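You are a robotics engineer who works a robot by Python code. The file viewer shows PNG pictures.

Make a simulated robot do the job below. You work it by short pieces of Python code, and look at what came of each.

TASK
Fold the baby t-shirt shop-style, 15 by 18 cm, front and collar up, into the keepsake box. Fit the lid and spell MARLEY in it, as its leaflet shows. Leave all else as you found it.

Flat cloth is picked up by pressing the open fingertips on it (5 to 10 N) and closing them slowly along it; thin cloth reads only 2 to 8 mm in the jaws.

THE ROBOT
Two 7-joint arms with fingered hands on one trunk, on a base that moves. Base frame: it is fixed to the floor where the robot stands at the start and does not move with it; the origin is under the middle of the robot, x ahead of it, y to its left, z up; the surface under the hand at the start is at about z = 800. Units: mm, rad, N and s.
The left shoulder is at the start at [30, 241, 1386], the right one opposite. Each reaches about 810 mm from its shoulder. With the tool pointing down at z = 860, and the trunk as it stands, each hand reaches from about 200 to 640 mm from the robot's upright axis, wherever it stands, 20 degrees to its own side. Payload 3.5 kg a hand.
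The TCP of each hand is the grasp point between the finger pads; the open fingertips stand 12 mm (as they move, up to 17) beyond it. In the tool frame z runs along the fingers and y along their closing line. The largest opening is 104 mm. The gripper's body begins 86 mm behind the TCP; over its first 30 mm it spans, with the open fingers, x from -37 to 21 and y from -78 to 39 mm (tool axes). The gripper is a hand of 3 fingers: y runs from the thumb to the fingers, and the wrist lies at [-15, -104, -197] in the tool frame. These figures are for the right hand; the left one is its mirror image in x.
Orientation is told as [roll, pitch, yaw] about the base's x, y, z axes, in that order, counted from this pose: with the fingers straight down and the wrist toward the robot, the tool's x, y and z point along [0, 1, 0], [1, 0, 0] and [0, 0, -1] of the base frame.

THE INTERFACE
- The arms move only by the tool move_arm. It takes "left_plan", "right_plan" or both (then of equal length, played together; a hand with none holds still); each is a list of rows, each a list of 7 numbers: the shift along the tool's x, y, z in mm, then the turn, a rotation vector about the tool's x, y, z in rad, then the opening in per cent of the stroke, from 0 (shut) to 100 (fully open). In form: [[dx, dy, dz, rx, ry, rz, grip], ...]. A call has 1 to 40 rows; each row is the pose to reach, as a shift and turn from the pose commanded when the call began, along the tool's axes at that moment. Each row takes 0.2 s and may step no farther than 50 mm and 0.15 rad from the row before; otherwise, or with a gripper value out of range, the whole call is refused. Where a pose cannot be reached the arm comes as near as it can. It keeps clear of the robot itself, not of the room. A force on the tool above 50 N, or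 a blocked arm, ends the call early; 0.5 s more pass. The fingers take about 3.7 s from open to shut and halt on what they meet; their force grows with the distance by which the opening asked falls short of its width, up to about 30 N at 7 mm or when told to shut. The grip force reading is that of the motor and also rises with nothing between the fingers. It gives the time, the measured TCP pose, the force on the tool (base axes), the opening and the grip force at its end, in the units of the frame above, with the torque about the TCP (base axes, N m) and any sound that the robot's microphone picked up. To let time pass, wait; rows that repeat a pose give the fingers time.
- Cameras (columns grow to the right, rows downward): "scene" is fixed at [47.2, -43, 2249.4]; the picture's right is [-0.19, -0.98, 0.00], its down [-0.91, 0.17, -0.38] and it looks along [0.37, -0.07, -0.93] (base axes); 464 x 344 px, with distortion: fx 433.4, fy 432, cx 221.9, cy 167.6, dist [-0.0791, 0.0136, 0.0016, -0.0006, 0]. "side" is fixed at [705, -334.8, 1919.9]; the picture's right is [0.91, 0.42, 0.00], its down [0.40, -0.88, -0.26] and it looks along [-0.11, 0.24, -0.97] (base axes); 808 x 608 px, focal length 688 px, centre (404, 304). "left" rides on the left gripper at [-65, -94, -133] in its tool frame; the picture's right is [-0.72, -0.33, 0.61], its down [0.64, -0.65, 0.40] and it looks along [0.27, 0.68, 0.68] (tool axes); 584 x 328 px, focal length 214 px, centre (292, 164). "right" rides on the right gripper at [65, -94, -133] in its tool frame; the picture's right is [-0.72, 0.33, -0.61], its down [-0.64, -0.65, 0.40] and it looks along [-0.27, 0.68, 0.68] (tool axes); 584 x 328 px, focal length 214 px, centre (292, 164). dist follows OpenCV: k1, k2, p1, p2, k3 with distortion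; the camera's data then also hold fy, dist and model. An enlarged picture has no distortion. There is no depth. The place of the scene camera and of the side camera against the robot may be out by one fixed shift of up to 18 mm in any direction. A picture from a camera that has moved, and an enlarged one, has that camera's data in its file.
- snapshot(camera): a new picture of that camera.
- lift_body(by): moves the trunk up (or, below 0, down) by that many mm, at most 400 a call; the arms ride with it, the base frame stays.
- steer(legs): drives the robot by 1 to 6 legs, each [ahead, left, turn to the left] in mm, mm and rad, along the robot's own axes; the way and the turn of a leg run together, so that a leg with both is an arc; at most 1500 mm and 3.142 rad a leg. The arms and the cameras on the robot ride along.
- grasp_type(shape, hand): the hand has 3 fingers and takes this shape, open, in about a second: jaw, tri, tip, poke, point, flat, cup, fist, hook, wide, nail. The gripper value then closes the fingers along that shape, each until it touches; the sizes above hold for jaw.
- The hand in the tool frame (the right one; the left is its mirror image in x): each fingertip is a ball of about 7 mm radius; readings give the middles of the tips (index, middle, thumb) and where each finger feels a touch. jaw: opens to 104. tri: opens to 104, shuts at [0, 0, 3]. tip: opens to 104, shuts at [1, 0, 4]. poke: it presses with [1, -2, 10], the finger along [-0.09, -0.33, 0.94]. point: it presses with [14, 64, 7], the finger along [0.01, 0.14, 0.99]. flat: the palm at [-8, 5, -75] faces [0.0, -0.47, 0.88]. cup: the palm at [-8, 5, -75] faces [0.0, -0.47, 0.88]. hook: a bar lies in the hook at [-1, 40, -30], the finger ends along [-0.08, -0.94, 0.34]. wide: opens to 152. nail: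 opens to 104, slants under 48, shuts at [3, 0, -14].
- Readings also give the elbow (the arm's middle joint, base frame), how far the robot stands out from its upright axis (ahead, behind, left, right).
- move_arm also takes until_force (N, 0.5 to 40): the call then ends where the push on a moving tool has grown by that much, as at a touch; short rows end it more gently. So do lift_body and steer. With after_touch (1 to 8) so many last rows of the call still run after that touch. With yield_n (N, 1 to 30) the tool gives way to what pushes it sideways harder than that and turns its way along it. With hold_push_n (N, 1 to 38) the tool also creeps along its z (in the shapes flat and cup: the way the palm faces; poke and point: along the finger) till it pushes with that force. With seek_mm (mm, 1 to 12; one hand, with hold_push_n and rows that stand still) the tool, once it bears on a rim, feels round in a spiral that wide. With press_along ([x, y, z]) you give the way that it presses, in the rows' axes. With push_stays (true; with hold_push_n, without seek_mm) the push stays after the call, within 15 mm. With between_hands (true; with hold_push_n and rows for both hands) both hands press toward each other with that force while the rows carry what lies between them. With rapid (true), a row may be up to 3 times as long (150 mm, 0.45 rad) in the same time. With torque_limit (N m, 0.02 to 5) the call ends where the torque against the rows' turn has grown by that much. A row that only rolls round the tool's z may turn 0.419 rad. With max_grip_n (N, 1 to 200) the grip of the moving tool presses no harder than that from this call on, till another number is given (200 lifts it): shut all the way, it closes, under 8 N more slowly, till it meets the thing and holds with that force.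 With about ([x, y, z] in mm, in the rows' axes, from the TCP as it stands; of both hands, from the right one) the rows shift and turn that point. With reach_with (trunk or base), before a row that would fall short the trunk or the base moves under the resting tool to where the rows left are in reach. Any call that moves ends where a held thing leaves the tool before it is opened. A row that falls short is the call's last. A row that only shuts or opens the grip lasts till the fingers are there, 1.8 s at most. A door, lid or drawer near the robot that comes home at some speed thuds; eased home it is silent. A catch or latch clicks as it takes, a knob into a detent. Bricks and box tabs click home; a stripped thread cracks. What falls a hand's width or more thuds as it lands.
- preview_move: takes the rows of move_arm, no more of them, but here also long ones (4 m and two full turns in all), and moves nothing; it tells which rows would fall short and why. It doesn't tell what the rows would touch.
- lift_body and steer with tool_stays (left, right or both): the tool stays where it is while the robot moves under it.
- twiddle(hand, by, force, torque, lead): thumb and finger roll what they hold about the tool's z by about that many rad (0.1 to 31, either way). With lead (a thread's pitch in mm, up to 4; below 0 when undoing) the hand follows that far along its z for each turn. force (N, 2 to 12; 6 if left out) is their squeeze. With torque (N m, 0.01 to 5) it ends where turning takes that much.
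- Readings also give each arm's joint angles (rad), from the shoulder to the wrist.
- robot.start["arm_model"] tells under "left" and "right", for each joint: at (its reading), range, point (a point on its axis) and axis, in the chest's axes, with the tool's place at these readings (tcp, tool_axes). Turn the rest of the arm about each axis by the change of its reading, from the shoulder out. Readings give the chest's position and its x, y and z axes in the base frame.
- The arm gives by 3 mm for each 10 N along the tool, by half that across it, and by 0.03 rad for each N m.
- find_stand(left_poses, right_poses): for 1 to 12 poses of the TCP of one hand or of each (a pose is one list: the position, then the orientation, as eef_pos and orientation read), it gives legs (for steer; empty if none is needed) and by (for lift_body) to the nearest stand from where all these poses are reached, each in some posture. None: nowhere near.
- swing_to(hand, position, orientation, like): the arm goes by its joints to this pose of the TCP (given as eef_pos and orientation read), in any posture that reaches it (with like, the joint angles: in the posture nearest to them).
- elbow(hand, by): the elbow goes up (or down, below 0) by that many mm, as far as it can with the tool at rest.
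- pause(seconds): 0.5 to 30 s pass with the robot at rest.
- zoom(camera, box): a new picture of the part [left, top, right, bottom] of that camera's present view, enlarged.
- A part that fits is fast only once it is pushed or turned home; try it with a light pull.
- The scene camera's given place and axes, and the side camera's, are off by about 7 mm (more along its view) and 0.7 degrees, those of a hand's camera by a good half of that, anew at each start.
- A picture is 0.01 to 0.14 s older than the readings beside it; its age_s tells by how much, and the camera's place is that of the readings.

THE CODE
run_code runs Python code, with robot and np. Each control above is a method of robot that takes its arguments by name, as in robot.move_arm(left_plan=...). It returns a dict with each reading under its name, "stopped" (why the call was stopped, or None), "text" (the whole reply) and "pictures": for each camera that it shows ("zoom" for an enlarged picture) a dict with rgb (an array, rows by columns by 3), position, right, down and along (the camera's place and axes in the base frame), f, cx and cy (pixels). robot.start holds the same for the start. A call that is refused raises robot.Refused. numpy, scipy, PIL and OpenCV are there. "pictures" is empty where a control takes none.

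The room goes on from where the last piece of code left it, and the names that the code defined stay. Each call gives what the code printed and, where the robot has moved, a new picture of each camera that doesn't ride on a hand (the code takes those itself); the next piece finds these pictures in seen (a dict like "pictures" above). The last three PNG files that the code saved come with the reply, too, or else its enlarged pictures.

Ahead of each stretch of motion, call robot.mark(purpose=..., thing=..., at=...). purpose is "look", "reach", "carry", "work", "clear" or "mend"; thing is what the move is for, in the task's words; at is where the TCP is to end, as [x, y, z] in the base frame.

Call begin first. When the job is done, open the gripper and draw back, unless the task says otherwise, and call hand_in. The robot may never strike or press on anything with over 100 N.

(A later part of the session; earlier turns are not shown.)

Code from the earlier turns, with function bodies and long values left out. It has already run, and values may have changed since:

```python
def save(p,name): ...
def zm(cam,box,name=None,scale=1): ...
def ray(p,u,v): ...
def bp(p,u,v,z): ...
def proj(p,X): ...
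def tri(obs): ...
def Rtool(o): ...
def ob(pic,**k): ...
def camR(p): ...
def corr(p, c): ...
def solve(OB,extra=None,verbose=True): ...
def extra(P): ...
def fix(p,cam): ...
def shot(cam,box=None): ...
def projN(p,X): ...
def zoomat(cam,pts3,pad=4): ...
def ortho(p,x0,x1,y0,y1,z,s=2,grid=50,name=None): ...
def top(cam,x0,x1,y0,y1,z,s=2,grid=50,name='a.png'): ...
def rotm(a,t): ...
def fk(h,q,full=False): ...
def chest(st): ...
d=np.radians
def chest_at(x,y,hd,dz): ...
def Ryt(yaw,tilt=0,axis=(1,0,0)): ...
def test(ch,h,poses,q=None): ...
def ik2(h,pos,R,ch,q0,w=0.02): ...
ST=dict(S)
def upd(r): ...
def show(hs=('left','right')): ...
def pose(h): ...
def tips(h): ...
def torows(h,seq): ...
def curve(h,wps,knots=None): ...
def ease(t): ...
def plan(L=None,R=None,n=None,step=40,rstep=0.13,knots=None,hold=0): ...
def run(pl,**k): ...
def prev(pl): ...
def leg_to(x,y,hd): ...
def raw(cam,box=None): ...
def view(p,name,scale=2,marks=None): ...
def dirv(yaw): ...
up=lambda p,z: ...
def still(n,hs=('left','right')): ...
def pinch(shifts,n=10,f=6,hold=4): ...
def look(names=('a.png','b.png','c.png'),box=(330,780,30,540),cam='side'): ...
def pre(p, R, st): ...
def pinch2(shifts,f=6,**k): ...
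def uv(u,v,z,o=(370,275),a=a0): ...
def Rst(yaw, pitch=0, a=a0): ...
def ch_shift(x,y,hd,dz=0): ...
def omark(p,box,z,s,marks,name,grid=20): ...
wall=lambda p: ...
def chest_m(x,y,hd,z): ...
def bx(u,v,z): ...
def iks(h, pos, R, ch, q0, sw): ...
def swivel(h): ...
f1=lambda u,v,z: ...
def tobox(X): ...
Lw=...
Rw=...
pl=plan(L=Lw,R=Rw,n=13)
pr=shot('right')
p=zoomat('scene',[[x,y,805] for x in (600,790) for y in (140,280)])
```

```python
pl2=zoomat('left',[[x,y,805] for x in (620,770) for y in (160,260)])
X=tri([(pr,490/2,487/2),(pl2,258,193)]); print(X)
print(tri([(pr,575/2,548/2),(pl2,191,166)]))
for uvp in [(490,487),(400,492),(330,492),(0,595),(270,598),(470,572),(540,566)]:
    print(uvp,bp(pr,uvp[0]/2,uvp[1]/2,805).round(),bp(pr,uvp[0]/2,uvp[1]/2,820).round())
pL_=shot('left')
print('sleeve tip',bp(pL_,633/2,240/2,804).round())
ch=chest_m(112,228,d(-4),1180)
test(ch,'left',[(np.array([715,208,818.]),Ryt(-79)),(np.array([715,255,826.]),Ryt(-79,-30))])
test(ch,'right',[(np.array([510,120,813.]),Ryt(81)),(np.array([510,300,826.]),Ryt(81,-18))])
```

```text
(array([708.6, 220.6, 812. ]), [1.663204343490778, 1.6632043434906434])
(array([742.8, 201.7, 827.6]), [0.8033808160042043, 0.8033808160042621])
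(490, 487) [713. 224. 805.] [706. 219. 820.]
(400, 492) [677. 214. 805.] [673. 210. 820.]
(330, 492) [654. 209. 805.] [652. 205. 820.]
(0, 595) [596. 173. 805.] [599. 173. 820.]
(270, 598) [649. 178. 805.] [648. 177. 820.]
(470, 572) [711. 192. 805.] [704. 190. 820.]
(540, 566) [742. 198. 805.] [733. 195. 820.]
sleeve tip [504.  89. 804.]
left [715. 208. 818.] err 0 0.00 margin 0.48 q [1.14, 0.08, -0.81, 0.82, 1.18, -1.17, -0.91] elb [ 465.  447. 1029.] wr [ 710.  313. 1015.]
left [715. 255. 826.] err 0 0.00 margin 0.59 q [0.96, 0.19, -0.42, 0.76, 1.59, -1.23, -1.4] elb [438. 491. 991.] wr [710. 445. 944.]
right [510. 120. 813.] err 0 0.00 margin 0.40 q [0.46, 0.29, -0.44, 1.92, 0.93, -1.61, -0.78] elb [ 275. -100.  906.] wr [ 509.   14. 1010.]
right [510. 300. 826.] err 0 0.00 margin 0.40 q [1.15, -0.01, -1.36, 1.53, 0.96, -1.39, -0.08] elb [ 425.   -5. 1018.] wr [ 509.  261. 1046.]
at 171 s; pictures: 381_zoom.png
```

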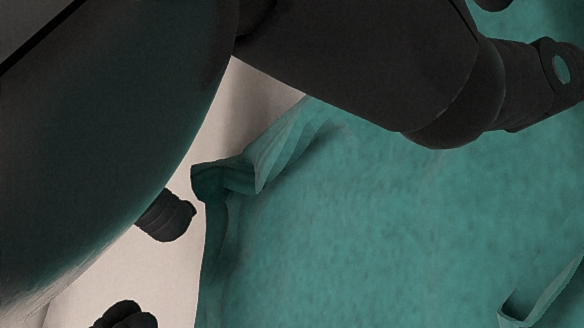

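```python
for st in [(121.4,333.2,0.176,1180),(112,285,d(-3),1180),(112,285,d(-3),1200),(112,260,d(-3),1180)]:
    print(st); ch=chest_m(*st)
    test(ch,'left',[(np.array([722,208,818.]),Ryt(-79)),(np.array([722,255,826.]),Ryt(-79,-30))])
    test(ch,'right',[(np.array([510,118,813.]),Ryt(81)),(np.array([510,300,826.]),Ryt(81,-18))])
print(swivel('left'),swivel('right'))
```

```text
(121.4, 333.2, 0.176, 1180)
left [722. 208. 818.] err 39 0.17 margin 0.03 q [1.38, -0.37, -1.57, 0.46, 1.82, -0.72, -0.95] elb [ 425.  493. 1086.] wr [ 652.  345. 1015.]
left [722. 255. 826.] err 23 0.11 margin 0.09 q [1.25, -0.31, -1.12, 0.2, 2.18, -0.91, -1.63] elb [ 422.  512. 1062.] wr [672. 446. 956.]
right [510. 118. 813.] err 0 0.00 margin 0.40 q [-0.01, 0.58, 0.19, 2.12, 1.21, -1.61, -0.95] elb [252. -60. 926.] wr [ 508.   12. 1010.]
right [510. 300. 826.] err 0 0.00 margin 0.40 q [0.74, 0.53, -0.92, 2.1, 0.84, -1.61, -0.11] elb [422.   9. 961.] wr [ 509.  261. 1046.]
(112, 285, np.float64(-0.05235987755982989), 1180)
left [722. 208. 818.] err 0 0.00 margin 0.22 q [1.4, -0.18, -1.39, 0.29, 1.84, -0.96, -1.1] elb [ 470.  425. 1090.] wr [ 716.  314. 1015.]
left [722. 255. 826.] err 0 0.00 margin 0.49 q [1.17, 0.13, -1.01, 0.52, 2.14, -1.01, -1.52] elb [ 462.  522. 1032.] wr [717. 445. 944.]
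right [510. 118. 813.] err 0 0.00 margin 0.40 q [0.41, 0.43, -0.32, 1.93, 1.07, -1.61, -0.86] elb [263. -82. 916.] wr [ 508.   12. 1010.]
right [510. 300. 826.] err 0 0.00 margin 0.42 q [0.91, 0.12, -1.08, 1.72, 0.8, -1.59, -0.24] elb [390.  20. 968.] wr [ 509.  261. 1046.]
(112, 285, np.float64(-0.05235987755982989), 1200)
left [722. 208. 818.] err 5 0.02 margin 0.17 q [1.35, -0.21, -1.29, 0.21, 1.76, -0.93, -1.17] elb [ 460.  416. 1103.] wr [ 707.  316. 1016.]
left [722. 255. 826.] err 2 0.01 margin 0.18 q [1.19, -0.01, -0.86, 0.22, 2.06, -1.1, -1.69] elb [ 462.  484. 1065.] wr [713. 445. 946.]
right [510. 118. 813.] err 0 0.00 margin 0.40 q [0.37, 0.38, -0.29, 1.87, 1.01, -1.61, -0.94] elb [253. -67. 927.] wr [ 508.   12. 1010.]
right [510. 300. 826.] err 0 0.00 margin 0.40 q [0.79, 0.07, -0.99, 1.67, 0.69, -1.61, -0.35] elb [365.  34. 967.] wr [ 509.  261. 1046.]
(112, 260, np.float64(-0.05235987755982989), 1180)
left [722. 208. 818.] err 0 0.00 margin 0.36 q [1.32, -0.04, -1.18, 0.53, 1.56, -1.01, -0.99] elb [ 475.  444. 1071.] wr [ 717.  313. 1015.]
left [722. 255. 826.] err 0 0.00 margin 0.54 q [1.11, 0.16, -0.78, 0.58, 1.92, -1.09, -1.48] elb [ 455.  510. 1020.] wr [717. 445. 944.]
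right [510. 118. 813.] err 0 0.00 margin 0.40 q [0.42, 0.38, -0.36, 1.94, 1.01, -1.61, -0.82] elb [268. -91. 911.] wr [ 509.   12. 1010.]
right [510. 300. 826.] err 0 0.00 margin 0.45 q [0.96, 0.06, -1.14, 1.65, 0.81, -1.56, -0.2] elb [399.  13. 977.] wr [ 509.  261. 1046.]
63.572882664372145 36.163373725782314
at 171 s; pictures: none, as the robot has not moved
```

```python
st=(112,262,d(-3))
pLt,RLt=pre([724,209,856],Ryt(-79),st); pRt,RRt=pre([508,117,856],Ryt(81),st)
print(pLt,pRt)
Lw=[(np.array([575,300,872.]),Ryt(-72),22),(pLt,RLt,22)]
Rw=[(np.array([650,215,872.]),Ryt(82),26),(pRt,RRt,30)]
pl=plan(L=Lw,R=Rw,n=9); prev(pl)
# clearance between the two tcp paths
def world(h,rows):
    p,R=pose(h); return [p+R@np.array(r[:3]) for r in rows]
for a,b in zip(world('left',pl['left_plan']),world('right',pl['right_plan'])): print(a.round(),b.round(),np.linalg.norm(a-b).round())
```

```text
[729.5 420.1 856. ] [539.9 281.6 856. ]
{'left_plan': 11, 'right_plan': 11} every row is in reach
left fingertips at the last pose, as now bent (base frame): [[732.0, 401.0, 852.0], [747.0, 408.0, 852.0], [722.0, 437.0, 852.0]]
right fingertips at the last pose, as now bent (base frame): [[533.0, 299.0, 853.0], [550.0, 300.0, 853.0], [542.0, 262.0, 854.0]]
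[525. 227. 854.] [714. 243. 853.] 189.0
[536. 245. 860.] [701. 233. 859.] 165.0
[550. 268. 867.] [684. 223. 866.] 141.0
[570. 294. 872.] [663. 216. 871.] 122.0
[593. 319. 872.] [641. 215. 872.] 115.0
[619. 344. 871.] [619. 220. 872.] 125.0
[647. 367. 870.] [597. 229. 870.] 147.0
[674. 387. 867.] [577. 243. 867.] 173.0
[698. 403. 863.] [561. 258. 863.] 199.0
[717. 413. 859.] [548. 272. 859.] 220.0
[730. 420. 856.] [540. 282. 856.] 235.0
at 171 s; pictures: scene, side
```

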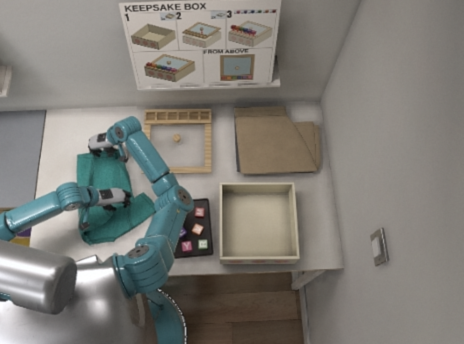

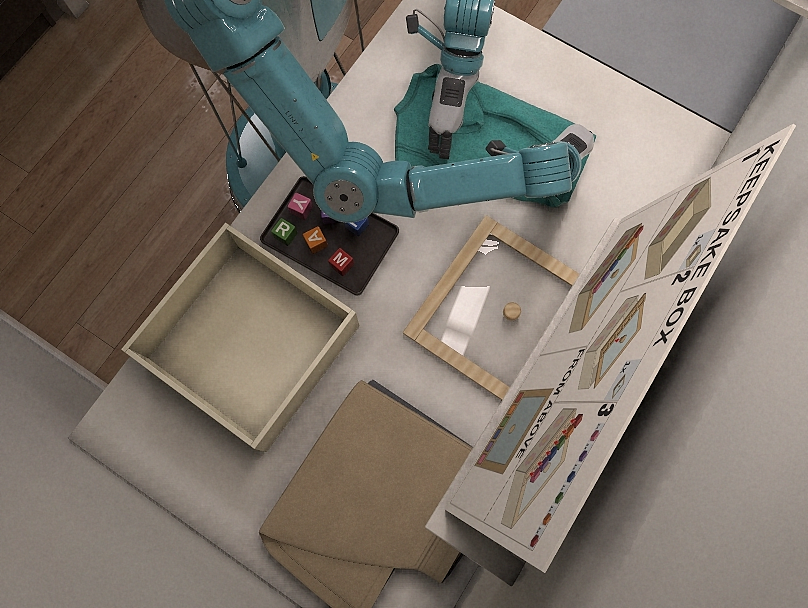

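```python
Lw=[(np.array([565,318,872.]),Ryt(-72),22),(pLt,RLt,22)]
Rw=[(np.array([645,200,872.]),Ryt(82),26),(pRt,RRt,30)]
pl=plan(L=Lw,R=Rw,n=9)
print([round(float(np.linalg.norm(a-b))) for a,b in zip(world('left',pl['left_plan']),world('right',pl['right_plan']))])
robot.mark(purpose='reach',thing='baby t-shirt',at=[508,117,856])
r=run(pl); show()
```

```text
[191, 173, 156, 148, 146, 152, 165, 184, 204, 222, 235]
t 173.6 stopped None base [121.4, 333.2, 0.176] chest [175.6, 344.0, 1179.8]
  left pos [729.7, 420.2, 857.1] ori [ -0.1   0.  -66.2] F [-0.1, -2.1, 0.1] gap 20.5 gf 0.1 
     tips [[-6.0, 18.3, 4.2], [11.3, 18.3, 4.3], [0.2, -19.0, 3.4]] elb [440.0, 617.0, 1085.0] q [1.38, 0.03, -1.24, 0.69, 1.58, -1.04, -0.86]
  right pos [540.0, 281.7, 857.5] ori [ 0.4  0.  94. ] F [0.2, -0.2, 0.6] gap 29.5 gf 0.0 
     tips [[6.6, 21.3, 3.5], [-10.9, 22.2, 4.1], [-0.5, -22.8, 1.9]] elb [392.0, -15.0, 949.0] q [0.58, 0.57, -0.51, 2.03, 1.19, -1.52, -0.62]
at 174 s; pictures: scene, side
```

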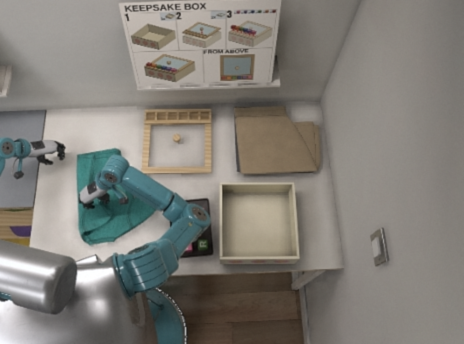

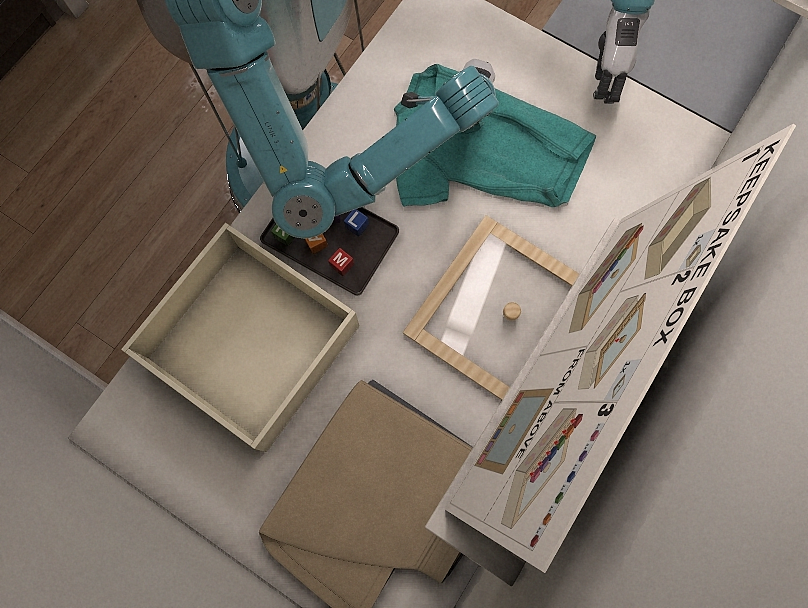

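```python
r=upd(robot.elbow(hand='right',by=60)); print(ST['right_elbow'] if 'right_elbow' in ST else None)
r=upd(robot.steer(legs=[leg_to(*st)])); show()
pr=shot('right'); pl_=shot('left')
omark(pl_,(600,800,130,380),808,4,list(tips('left')),'a.png')
omark(pr,(400,640,50,300),804,4,list(tips('right')),'b.png')
top('side',360,800,60,440,806,2.4,20,'c.png');
```

```text
[424.0, -60.0, 1010.0]
t 176.1 stopped None base [114.1, 265.5, -0.06] chest [166.4, 260.3, 1179.7]
  left pos [723.3, 208.0, 856.5] ori [  0.1   0.1 -79.3] F [0.9, -1.1, -0.1] gap 20.5 gf 0.0 
     tips [[-6.0, 18.3, 4.2], [11.3, 18.3, 4.3], [0.2, -19.0, 3.4]] elb [487.1, 467.0, 1085.0] q [1.38, 0.04, -1.24, 0.7, 1.58, -1.04, -0.85]
  right pos [506.9, 116.1, 857.4] ori [ 0.5 -0.1 80.7] F [0.1, -0.1, 0.5] gap 29.5 gf 0.1 
     tips [[6.6, 21.3, 3.5], [-10.9, 22.2, 4.1], [-0.5, -22.8, 1.9]] elb [315.0, -189.0, 1010.0] q [0.82, 0.8, -0.87, 2.03, 1.35, -1.22, -0.53]
at 176 s; pictures: scene, side, a.png, b.png, c.png
```

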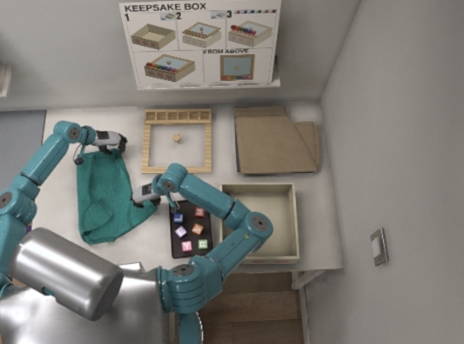

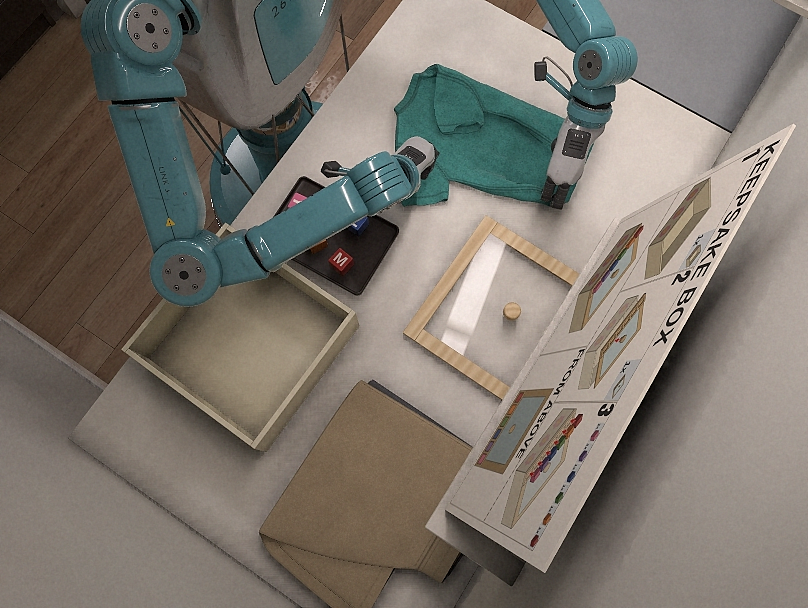

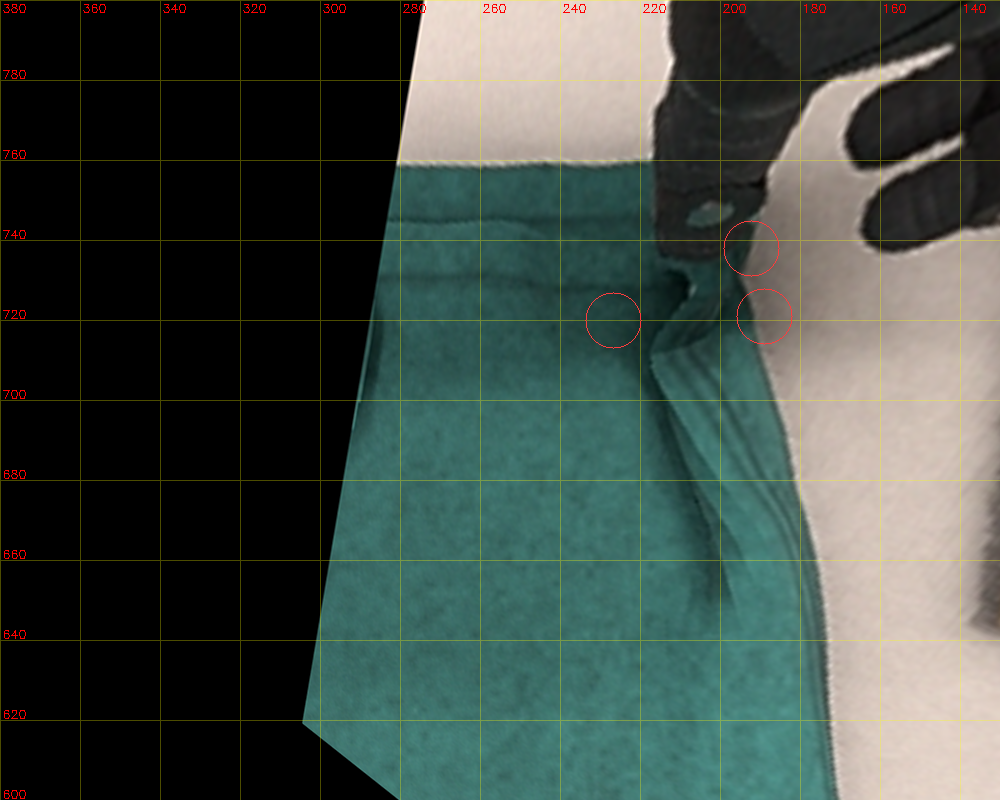

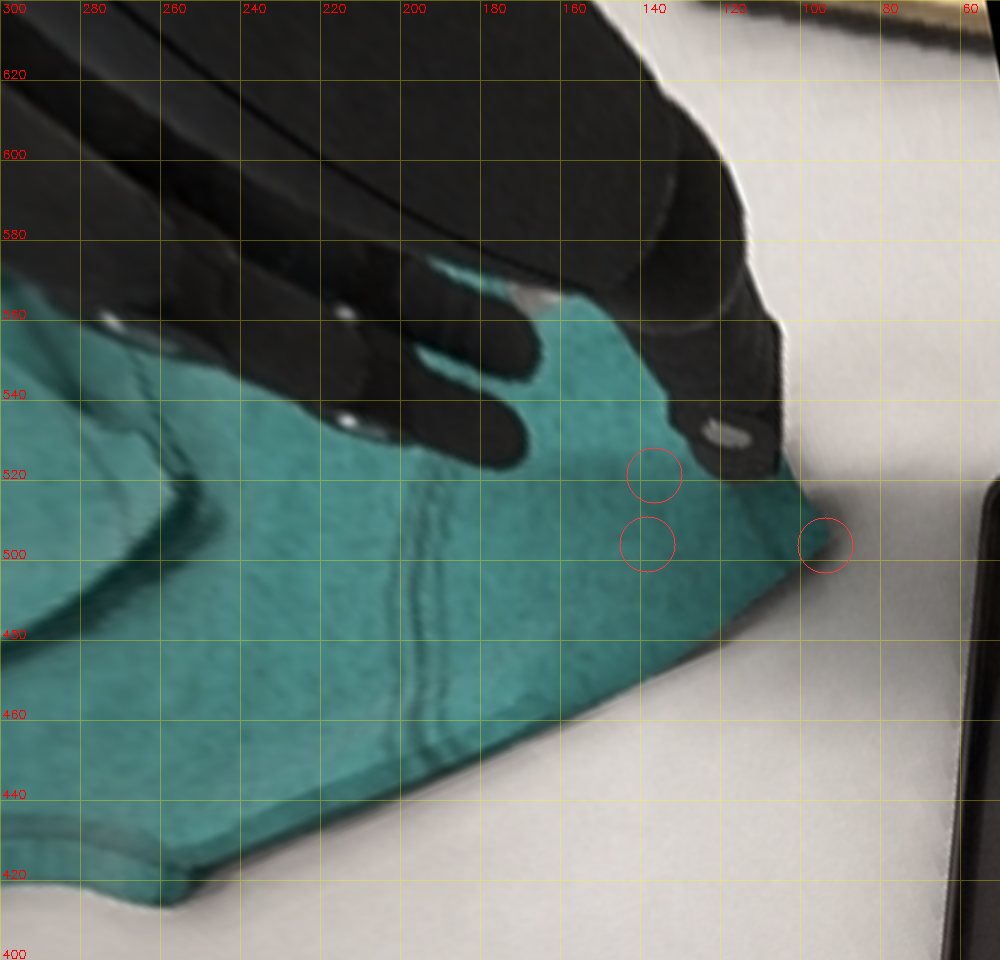

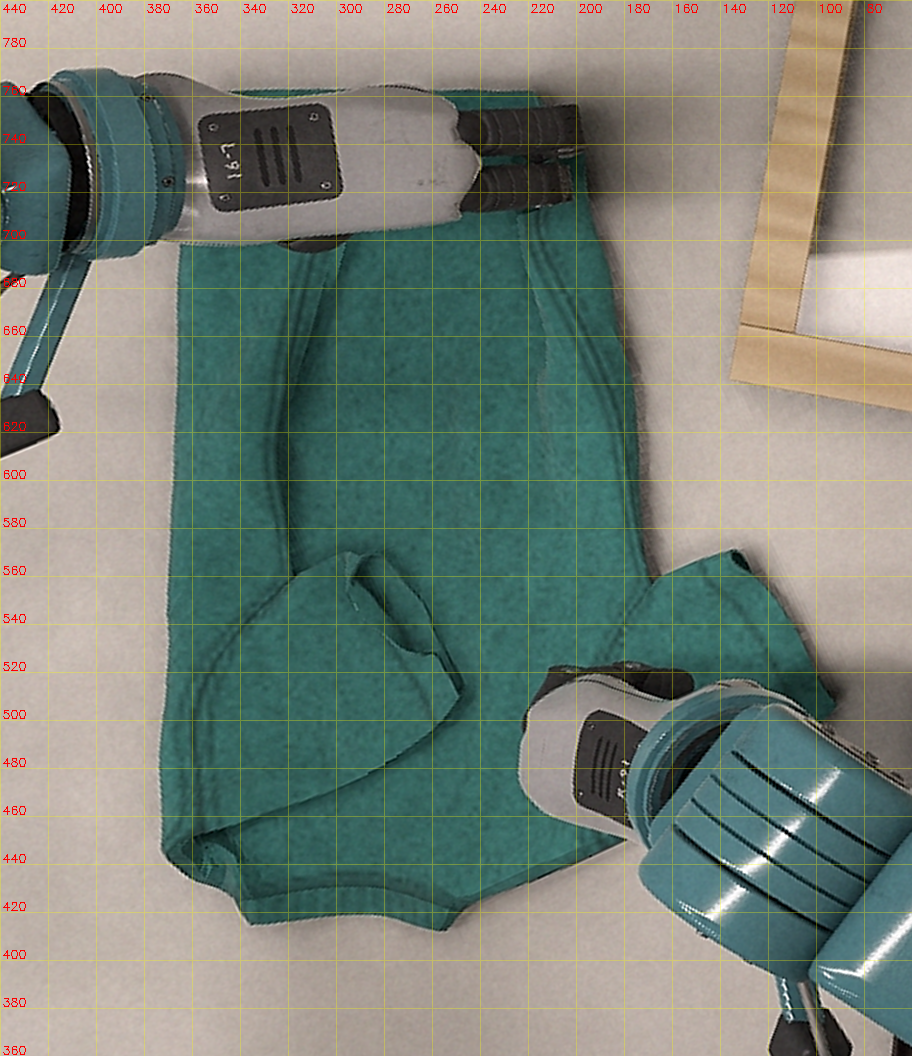

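```python
robot.mark(purpose='reach',thing='baby t-shirt',at=[718,209,819])
r=run(plan(L=[(np.array([718,209,819.]),Ryt(-79),22)],R=[(np.array([508,116,818.]),Ryt(81),30)],n=4)); show()
r=run(still(4,('right',)),hold_push_n=6.5)
r=pinch2({'right':14},f=7)
rows=[[0,-12*(1-e/22),0,0,0,0,g] for g,e in zip([17.4,12.8,0,0,0,0,0],[17.4,12.8,8,3.5,0,0,0])]
r=run({'left_plan':rows}); show()
look(cam='side',box=(360,800,40,440))
```

```text
t 177.3 stopped None base [114.1, 265.2, -0.06] chest [166.5, 260.3, 1179.7]
  left pos [718.4, 208.7, 818.8] ori [  0.1   0.1 -79.3] F [0.2, -1.1, 0.0] gap 20.5 gf 0.0 
     tips [[-6.0, 18.3, 4.2], [11.3, 18.3, 4.3], [0.2, -19.0, 3.4]] elb [480.0, 458.0, 1068.0] q [1.32, 0.01, -1.23, 0.63, 1.57, -0.99, -0.92]
  right pos [508.1, 115.8, 817.8] ori [ 0.  -0.1 81.2] F [0.3, -0.2, 0.9] gap 29.5 gf 0.1 
     tips [[6.6, 21.3, 3.5], [-10.9, 22.2, 4.1], [-0.5, -22.8, 1.9]] elb [307.0, -184.0, 997.0] q [0.75, 0.78, -0.91, 1.96, 1.3, -1.15, -0.62]
t 183.3 stopped None base [114.1, 265.2, -0.06] chest [166.1, 260.4, 1179.8]
  left pos [715.8, 221.0, 818.8] ori [  0.    0.1 -79.3] F [0.1, -1.1, 1.1] gap 4.8 gf 29.6 
     tips [[-4.7, 11.0, 3.2], [12.5, 7.2, 1.6], [0.2, -1.2, 0.3]] elb [480.0, 476.0, 1063.0] q [1.3, 0.06, -1.23, 0.71, 1.56, -1.0, -0.89]
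  right pos [510.7, 130.5, 812.7] ori [-0.2 -0.4 81.2] F [0.5, -0.6, 7.3] gap 3.2 gf 30.1 
     tips [[5.8, 9.8, 3.9], [-11.1, 5.3, 1.7], [1.8, -2.7, 0.5]] elb [312.0, -174.0, 990.0] q [0.76, 0.74, -0.92, 1.94, 1.27, -1.15, -0.6]
at 185 s; pictures: scene, side, a.png, b.png, c.png
```

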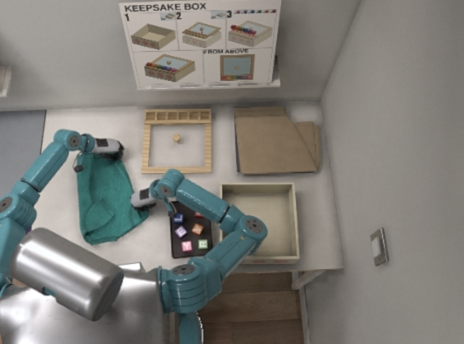

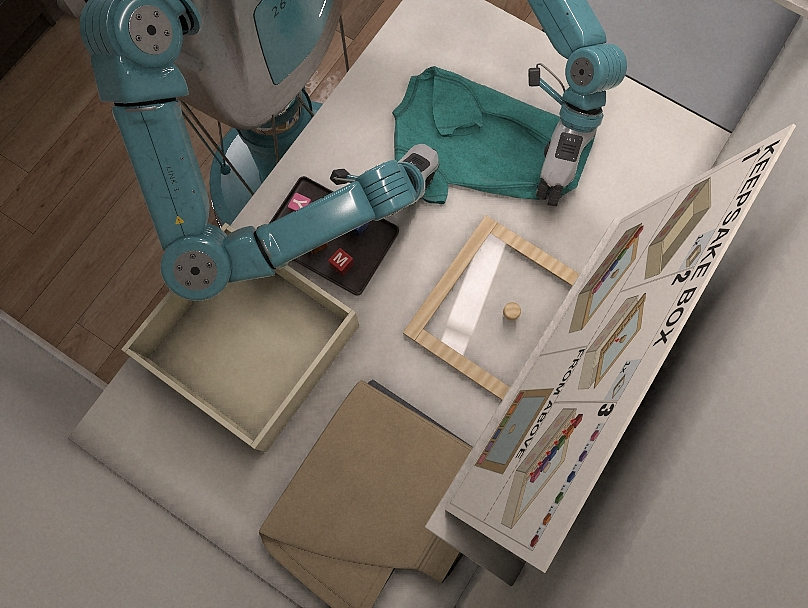

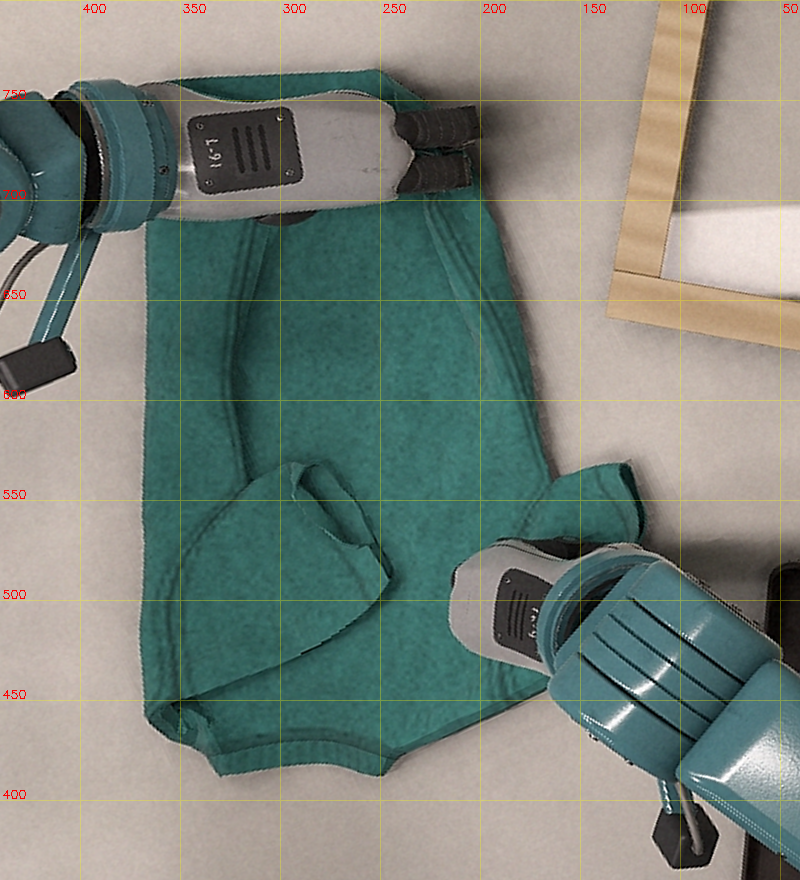

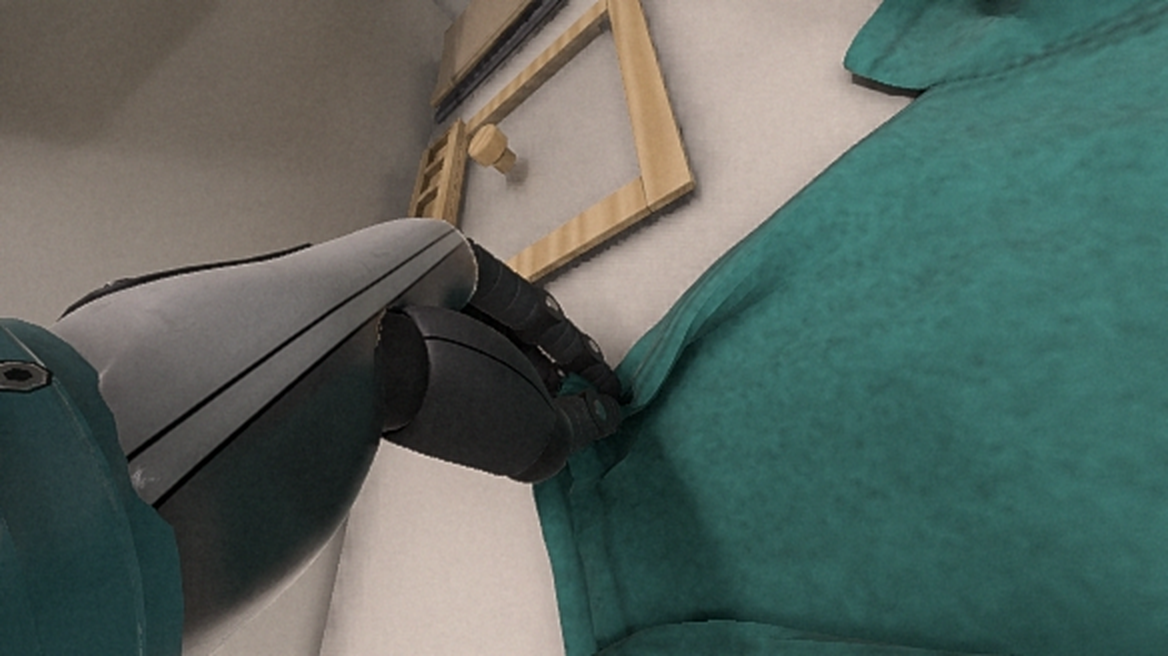

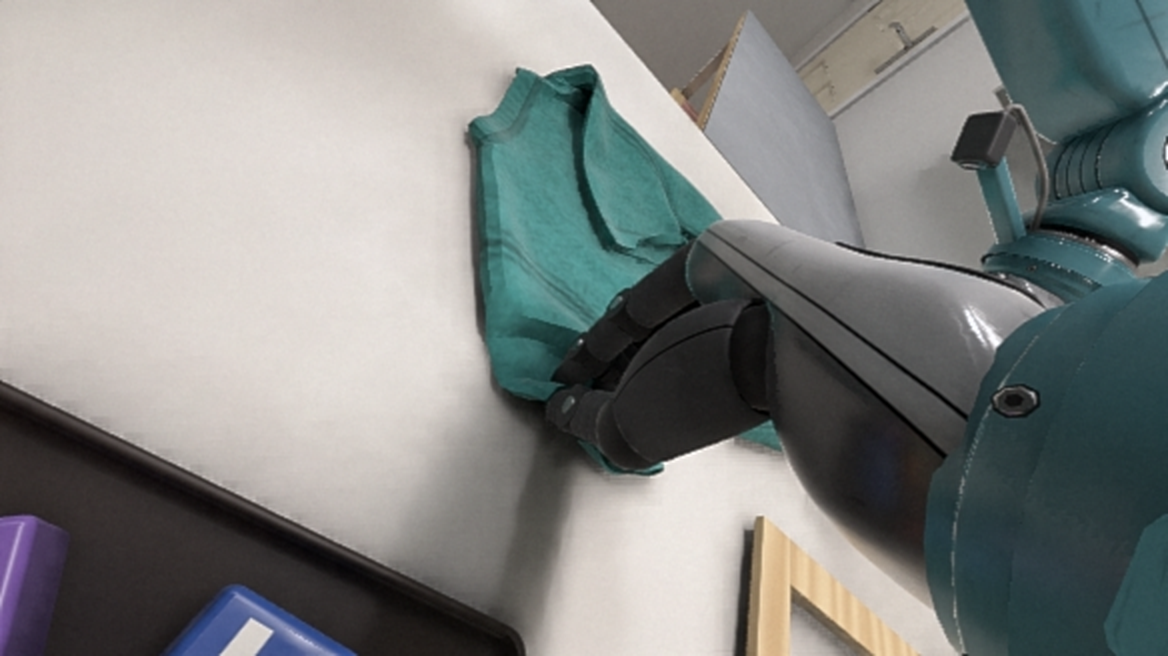

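```python
Rw=[(np.array([511,152,853.]),Ryt(81,-3),0),(np.array([511,216,890.]),Ryt(81,-9),0),(np.array([511,276,872.]),Ryt(81,-15),0),(np.array([511,310,839.]),Ryt(81,-18),0)]
Lw=[(np.array([716,225,826.]),Ryt(-79,-6),0),(np.array([717,235,832.]),Ryt(-79,-14),0),(np.array([718,248,832.]),Ryt(-79,-22),0),(np.array([719,258,827.]),Ryt(-79,-28),0)]
pl=plan(L=Lw,R=Rw,n=11); prev(pl)
robot.mark(purpose='work',thing='baby t-shirt',at=[511,310,835])
r=run(pl); show()
top('side',360,800,140,440,808,2.4,20,'a.png'); top('scene',360,800,140,440,808,2.4,20,'b.png'); view(shot('left'),'c.png',2)
```

```text
{'left_plan': 11, 'right_plan': 11} every row is in reach
left fingertips at the last pose, as now bent (base frame): [[715.0, 246.0, 829.0], [731.0, 253.0, 827.0], [719.0, 259.0, 827.0]]
right fingertips at the last pose, as now bent (base frame): [[507.0, 319.0, 827.0], [523.0, 312.0, 831.0], [509.0, 307.0, 834.0]]
t 190.2 stopped None base [114.1, 265.2, -0.06] chest [166.5, 260.3, 1179.7]
  left pos [719.0, 258.4, 826.7] ori [ -5.9 -27.7 -77.1] F [1.6, -1.4, 1.1] gap 3.5 gf 30.2 
     tips [[-6.0, 11.0, 3.5], [11.2, 7.2, 2.3], [0.2, -1.2, 0.3]] elb [453.0, 529.0, 1013.0] q [1.08, 0.22, -0.85, 0.72, 1.92, -1.03, -1.39]
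  right pos [511.5, 309.4, 833.4] ori [-2.8 18.1 80.3] F [-0.3, -0.9, -0.2] gap 0.5 gf 29.7 
     tips [[5.9, 10.0, 4.6], [-12.1, 3.7, 2.5], [1.8, -2.7, 0.5]] elb [419.0, 12.0, 1000.0] q [1.07, 0.07, -1.25, 1.63, 0.9, -1.49, -0.11]
at 190 s; pictures: scene, side, a.png, b.png, c.png
```

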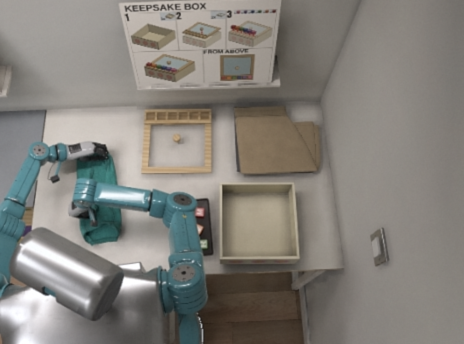

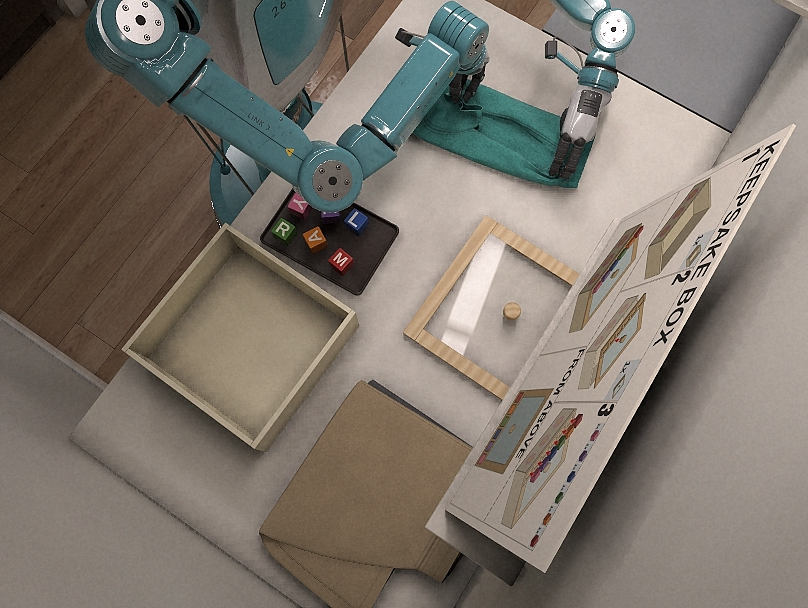

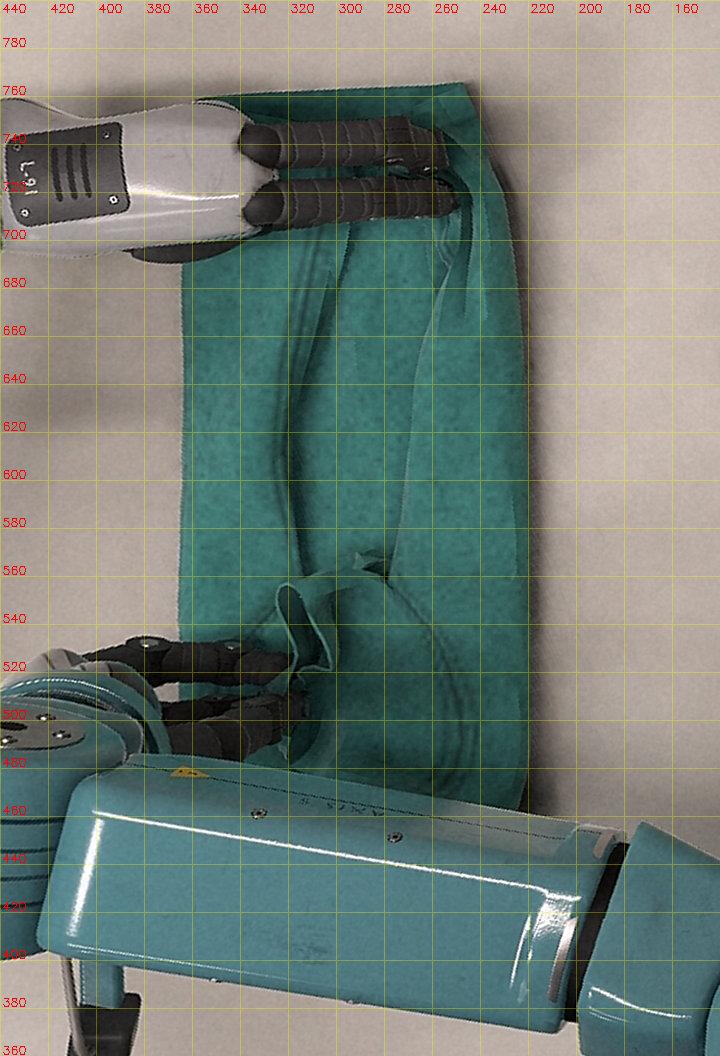

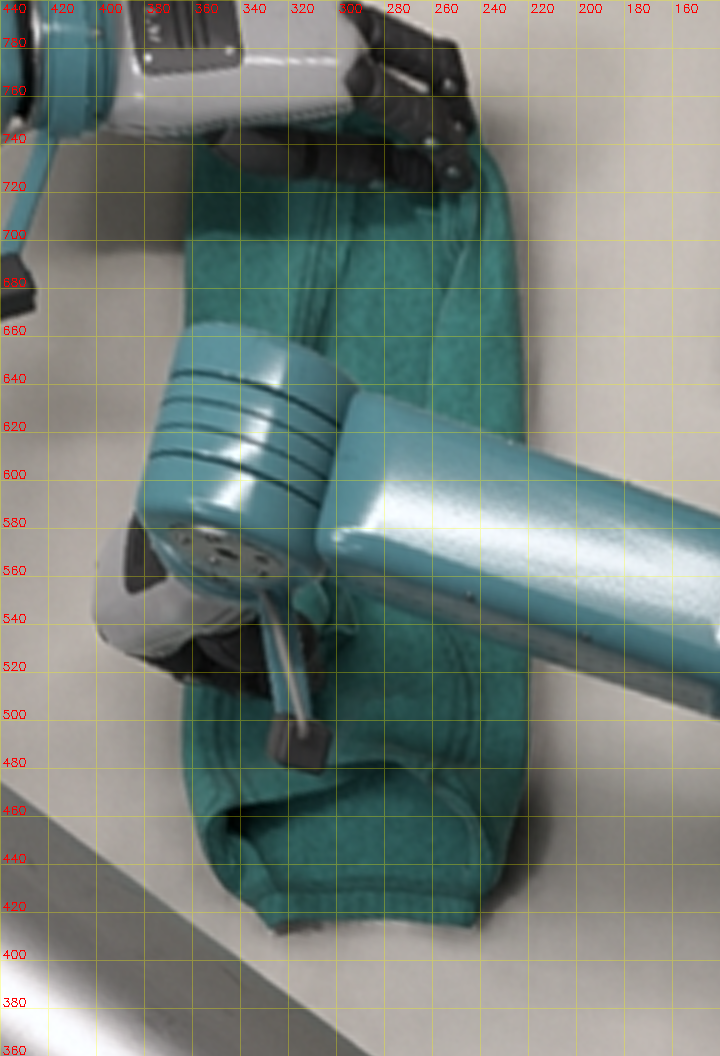

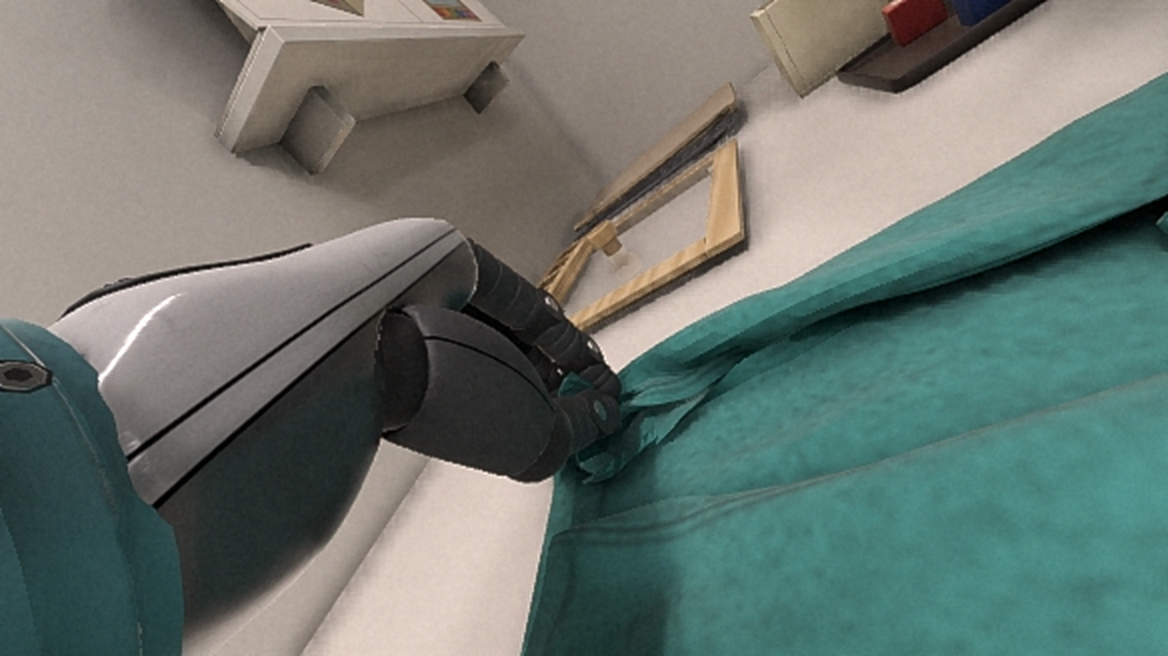

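```python
pl=plan(L=[(np.array([719,238,824.]),Ryt(-79,-22),0)],n=4)
robot.mark(purpose='work',thing='baby t-shirt',at=[719,238,824])
r=run(pl); show()
top('side',600,800,160,400,808,4,20,'a.png'); view(shot('right'),'b.png',2); view(shot('left'),'c.png',2)
```

```text
t 191.7 stopped None base [114.1, 265.2, -0.06] chest [166.5, 260.4, 1179.7]
  left pos [718.9, 236.9, 824.5] ori [ -4.2 -21.6 -78.2] F [0.9, -0.3, -0.7] gap 3.5 gf 29.8 
     tips [[-6.0, 11.0, 3.5], [11.2, 7.2, 2.3], [0.2, -1.2, 0.3]] elb [460.0, 515.0, 1023.0] q [1.13, 0.18, -0.93, 0.74, 1.82, -0.99, -1.26]
  right pos [511.3, 309.3, 833.9] ori [-2.9 18.  80.3] F [-0.7, -0.7, -0.4] gap 0.5 gf 30.7 
     tips [[5.9, 10.0, 4.6], [-12.1, 3.7, 2.5], [1.8, -2.7, 0.5]] elb [419.0, 12.0, 1000.0] q [1.07, 0.07, -1.25, 1.64, 0.9, -1.49, -0.11]
at 193 s; pictures: scene, side, a.png, b.png, c.png
```

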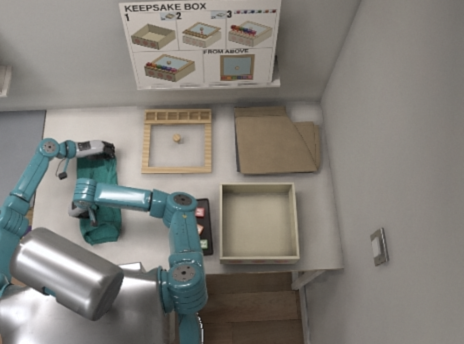

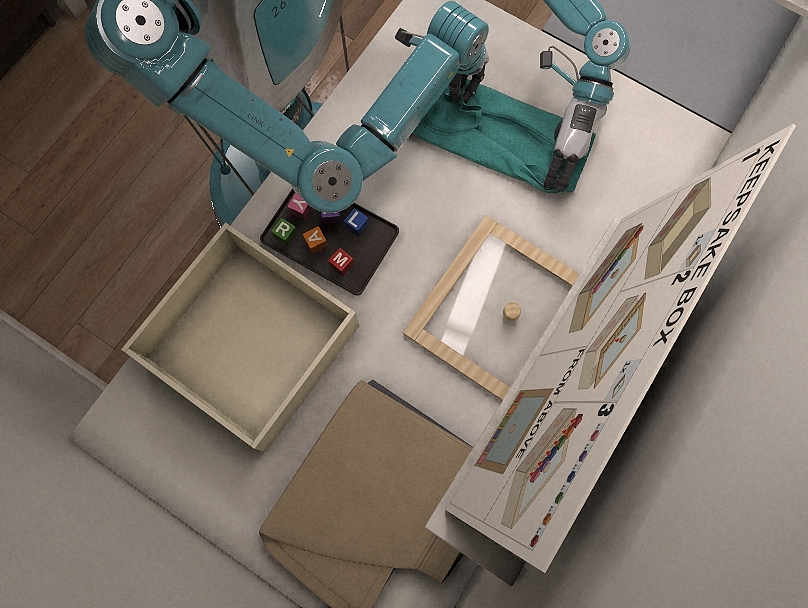

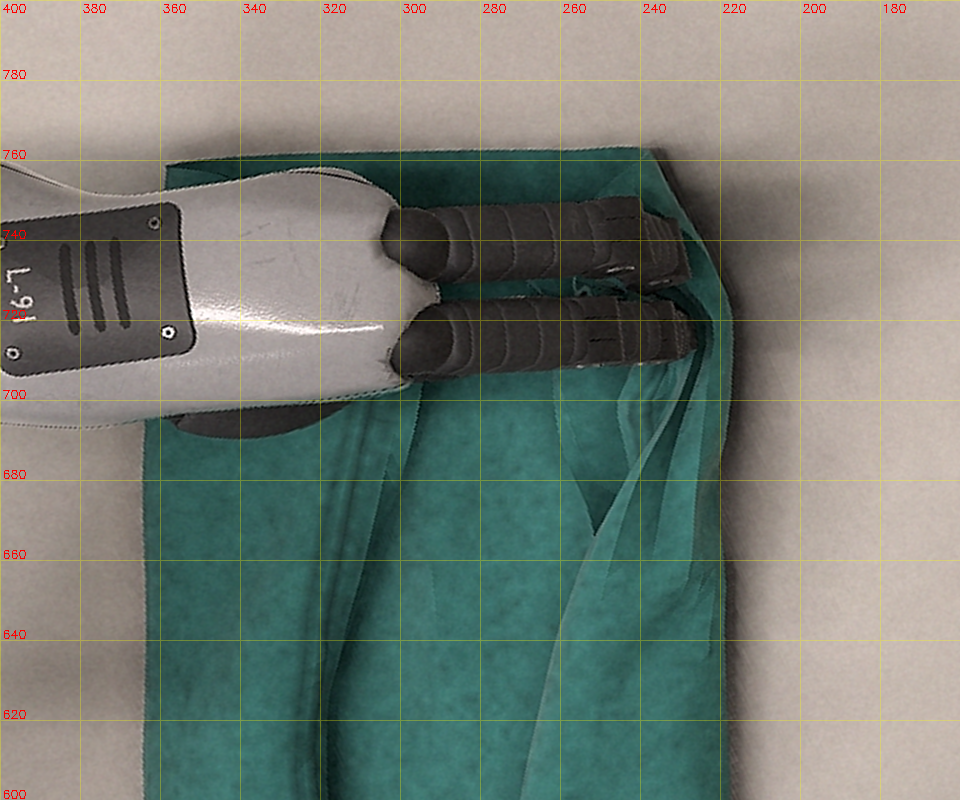

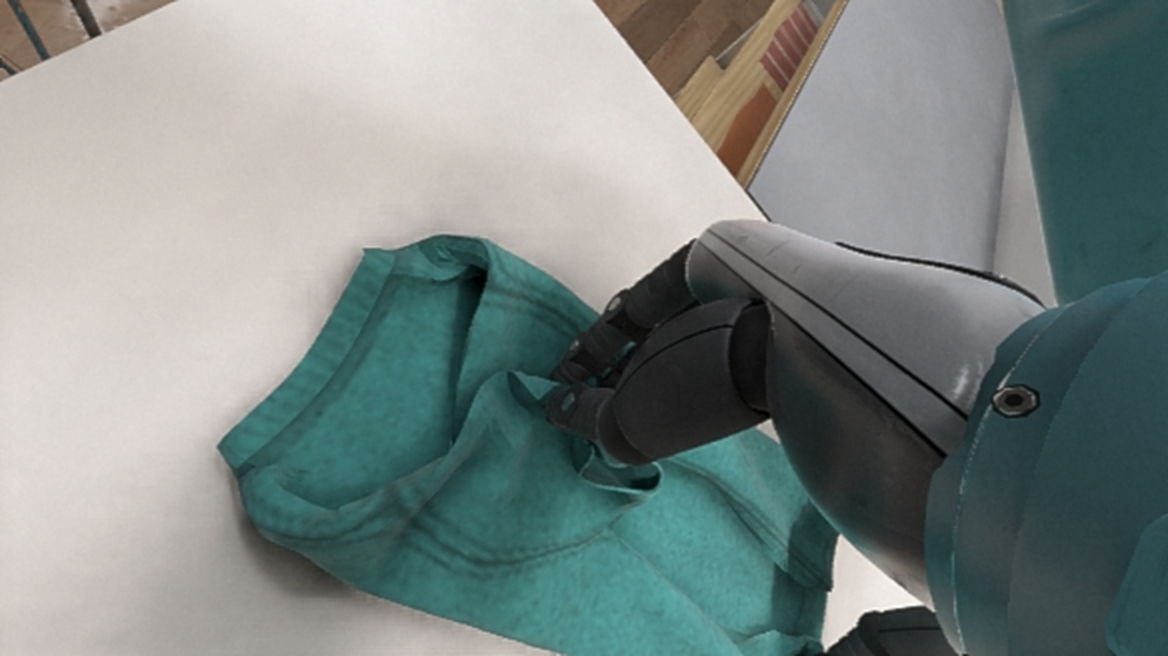

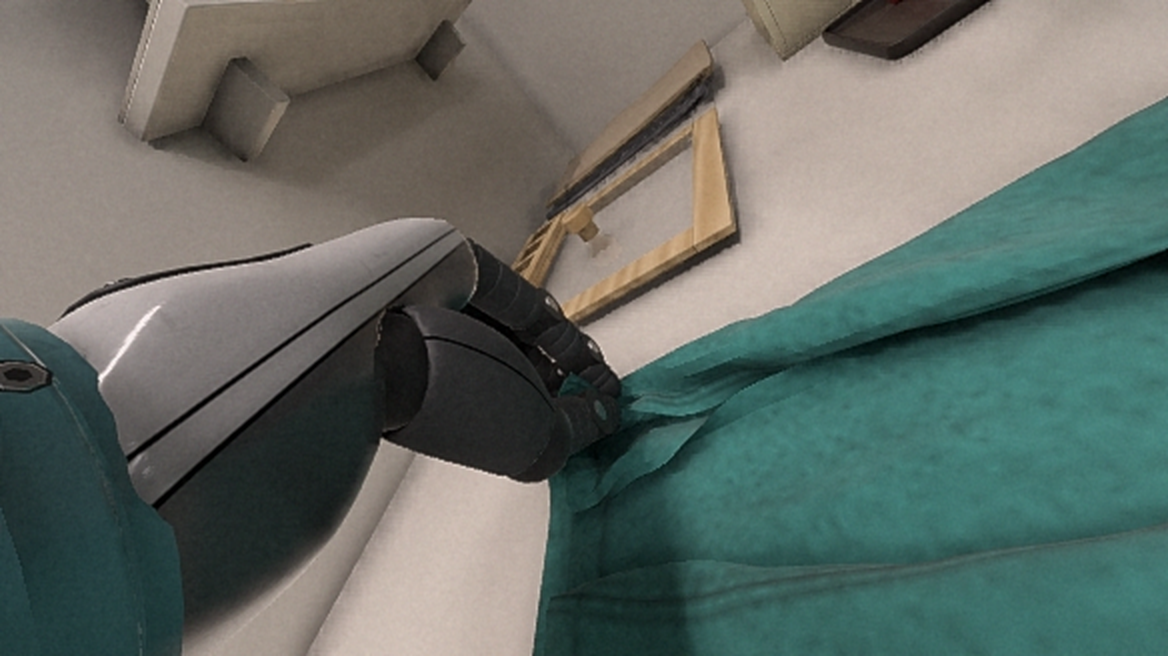

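```python
Rw=[(np.array([511,314,833.]),Ryt(81,-12),18),(np.array([511,333,829.]),Ryt(81,4),20),(np.array([511,357,830.]),Ryt(81,12),20),(np.array([507,362,858.]),Ryt(74,8),22)]
Lw=[(np.array([720,244,825.]),Ryt(-79,-13),18),(np.array([722,258,823.]),Ryt(-79,2),20),(np.array([724,280,825.]),Ryt(-79,9),20),(np.array([718,290,855.]),Ryt(-74,4),22)]
pl=plan(L=Lw,R=Rw,n=12); prev(pl)
robot.mark(purpose='work',thing='baby t-shirt',at=[507,362,858])
r=run(pl); show()
top('side',360,800,140,440,808,2.4,20,'a.png'); view(shot('right'),'b.png',2); view(shot('left'),'c.png',2)
```

```text
{'left_plan': 12, 'right_plan': 12} every row is in reach
left fingertips at the last pose, as now bent (base frame): [[715.0, 279.0, 850.0], [731.0, 287.0, 853.0], [718.0, 292.0, 855.0]]
right fingertips at the last pose, as now bent (base frame): [[504.0, 374.0, 854.0], [519.0, 363.0, 856.0], [504.0, 360.0, 857.0]]
t 196.7 stopped None base [114.1, 265.2, -0.06] chest [166.5, 260.5, 1179.8]
  left pos [717.6, 291.1, 855.2] ori [  1.1   3.9 -74. ] F [-0.3, -1.9, 0.1] gap 21.5 gf 0.0 
     tips [[-6.5, 18.1, 3.7], [10.5, 18.8, 4.2], [0.0, -19.2, 3.0]] elb [481.0, 550.0, 1076.0] q [1.34, 0.31, -1.25, 1.05, 1.48, -1.06, -0.64]
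  right pos [506.6, 362.7, 857.6] ori [ 2.2 -7.5 74.1] F [0.3, 0.0, 0.3] gap 21.5 gf 0.1 
     tips [[5.9, 17.6, 4.3], [-11.1, 18.9, 4.2], [-0.7, -18.7, 3.2]] elb [380.0, -11.0, 959.0] q [0.87, 0.14, -1.1, 1.79, 0.85, -1.17, -0.07]
at 197 s; pictures: scene, side, a.png, b.png, c.png
```

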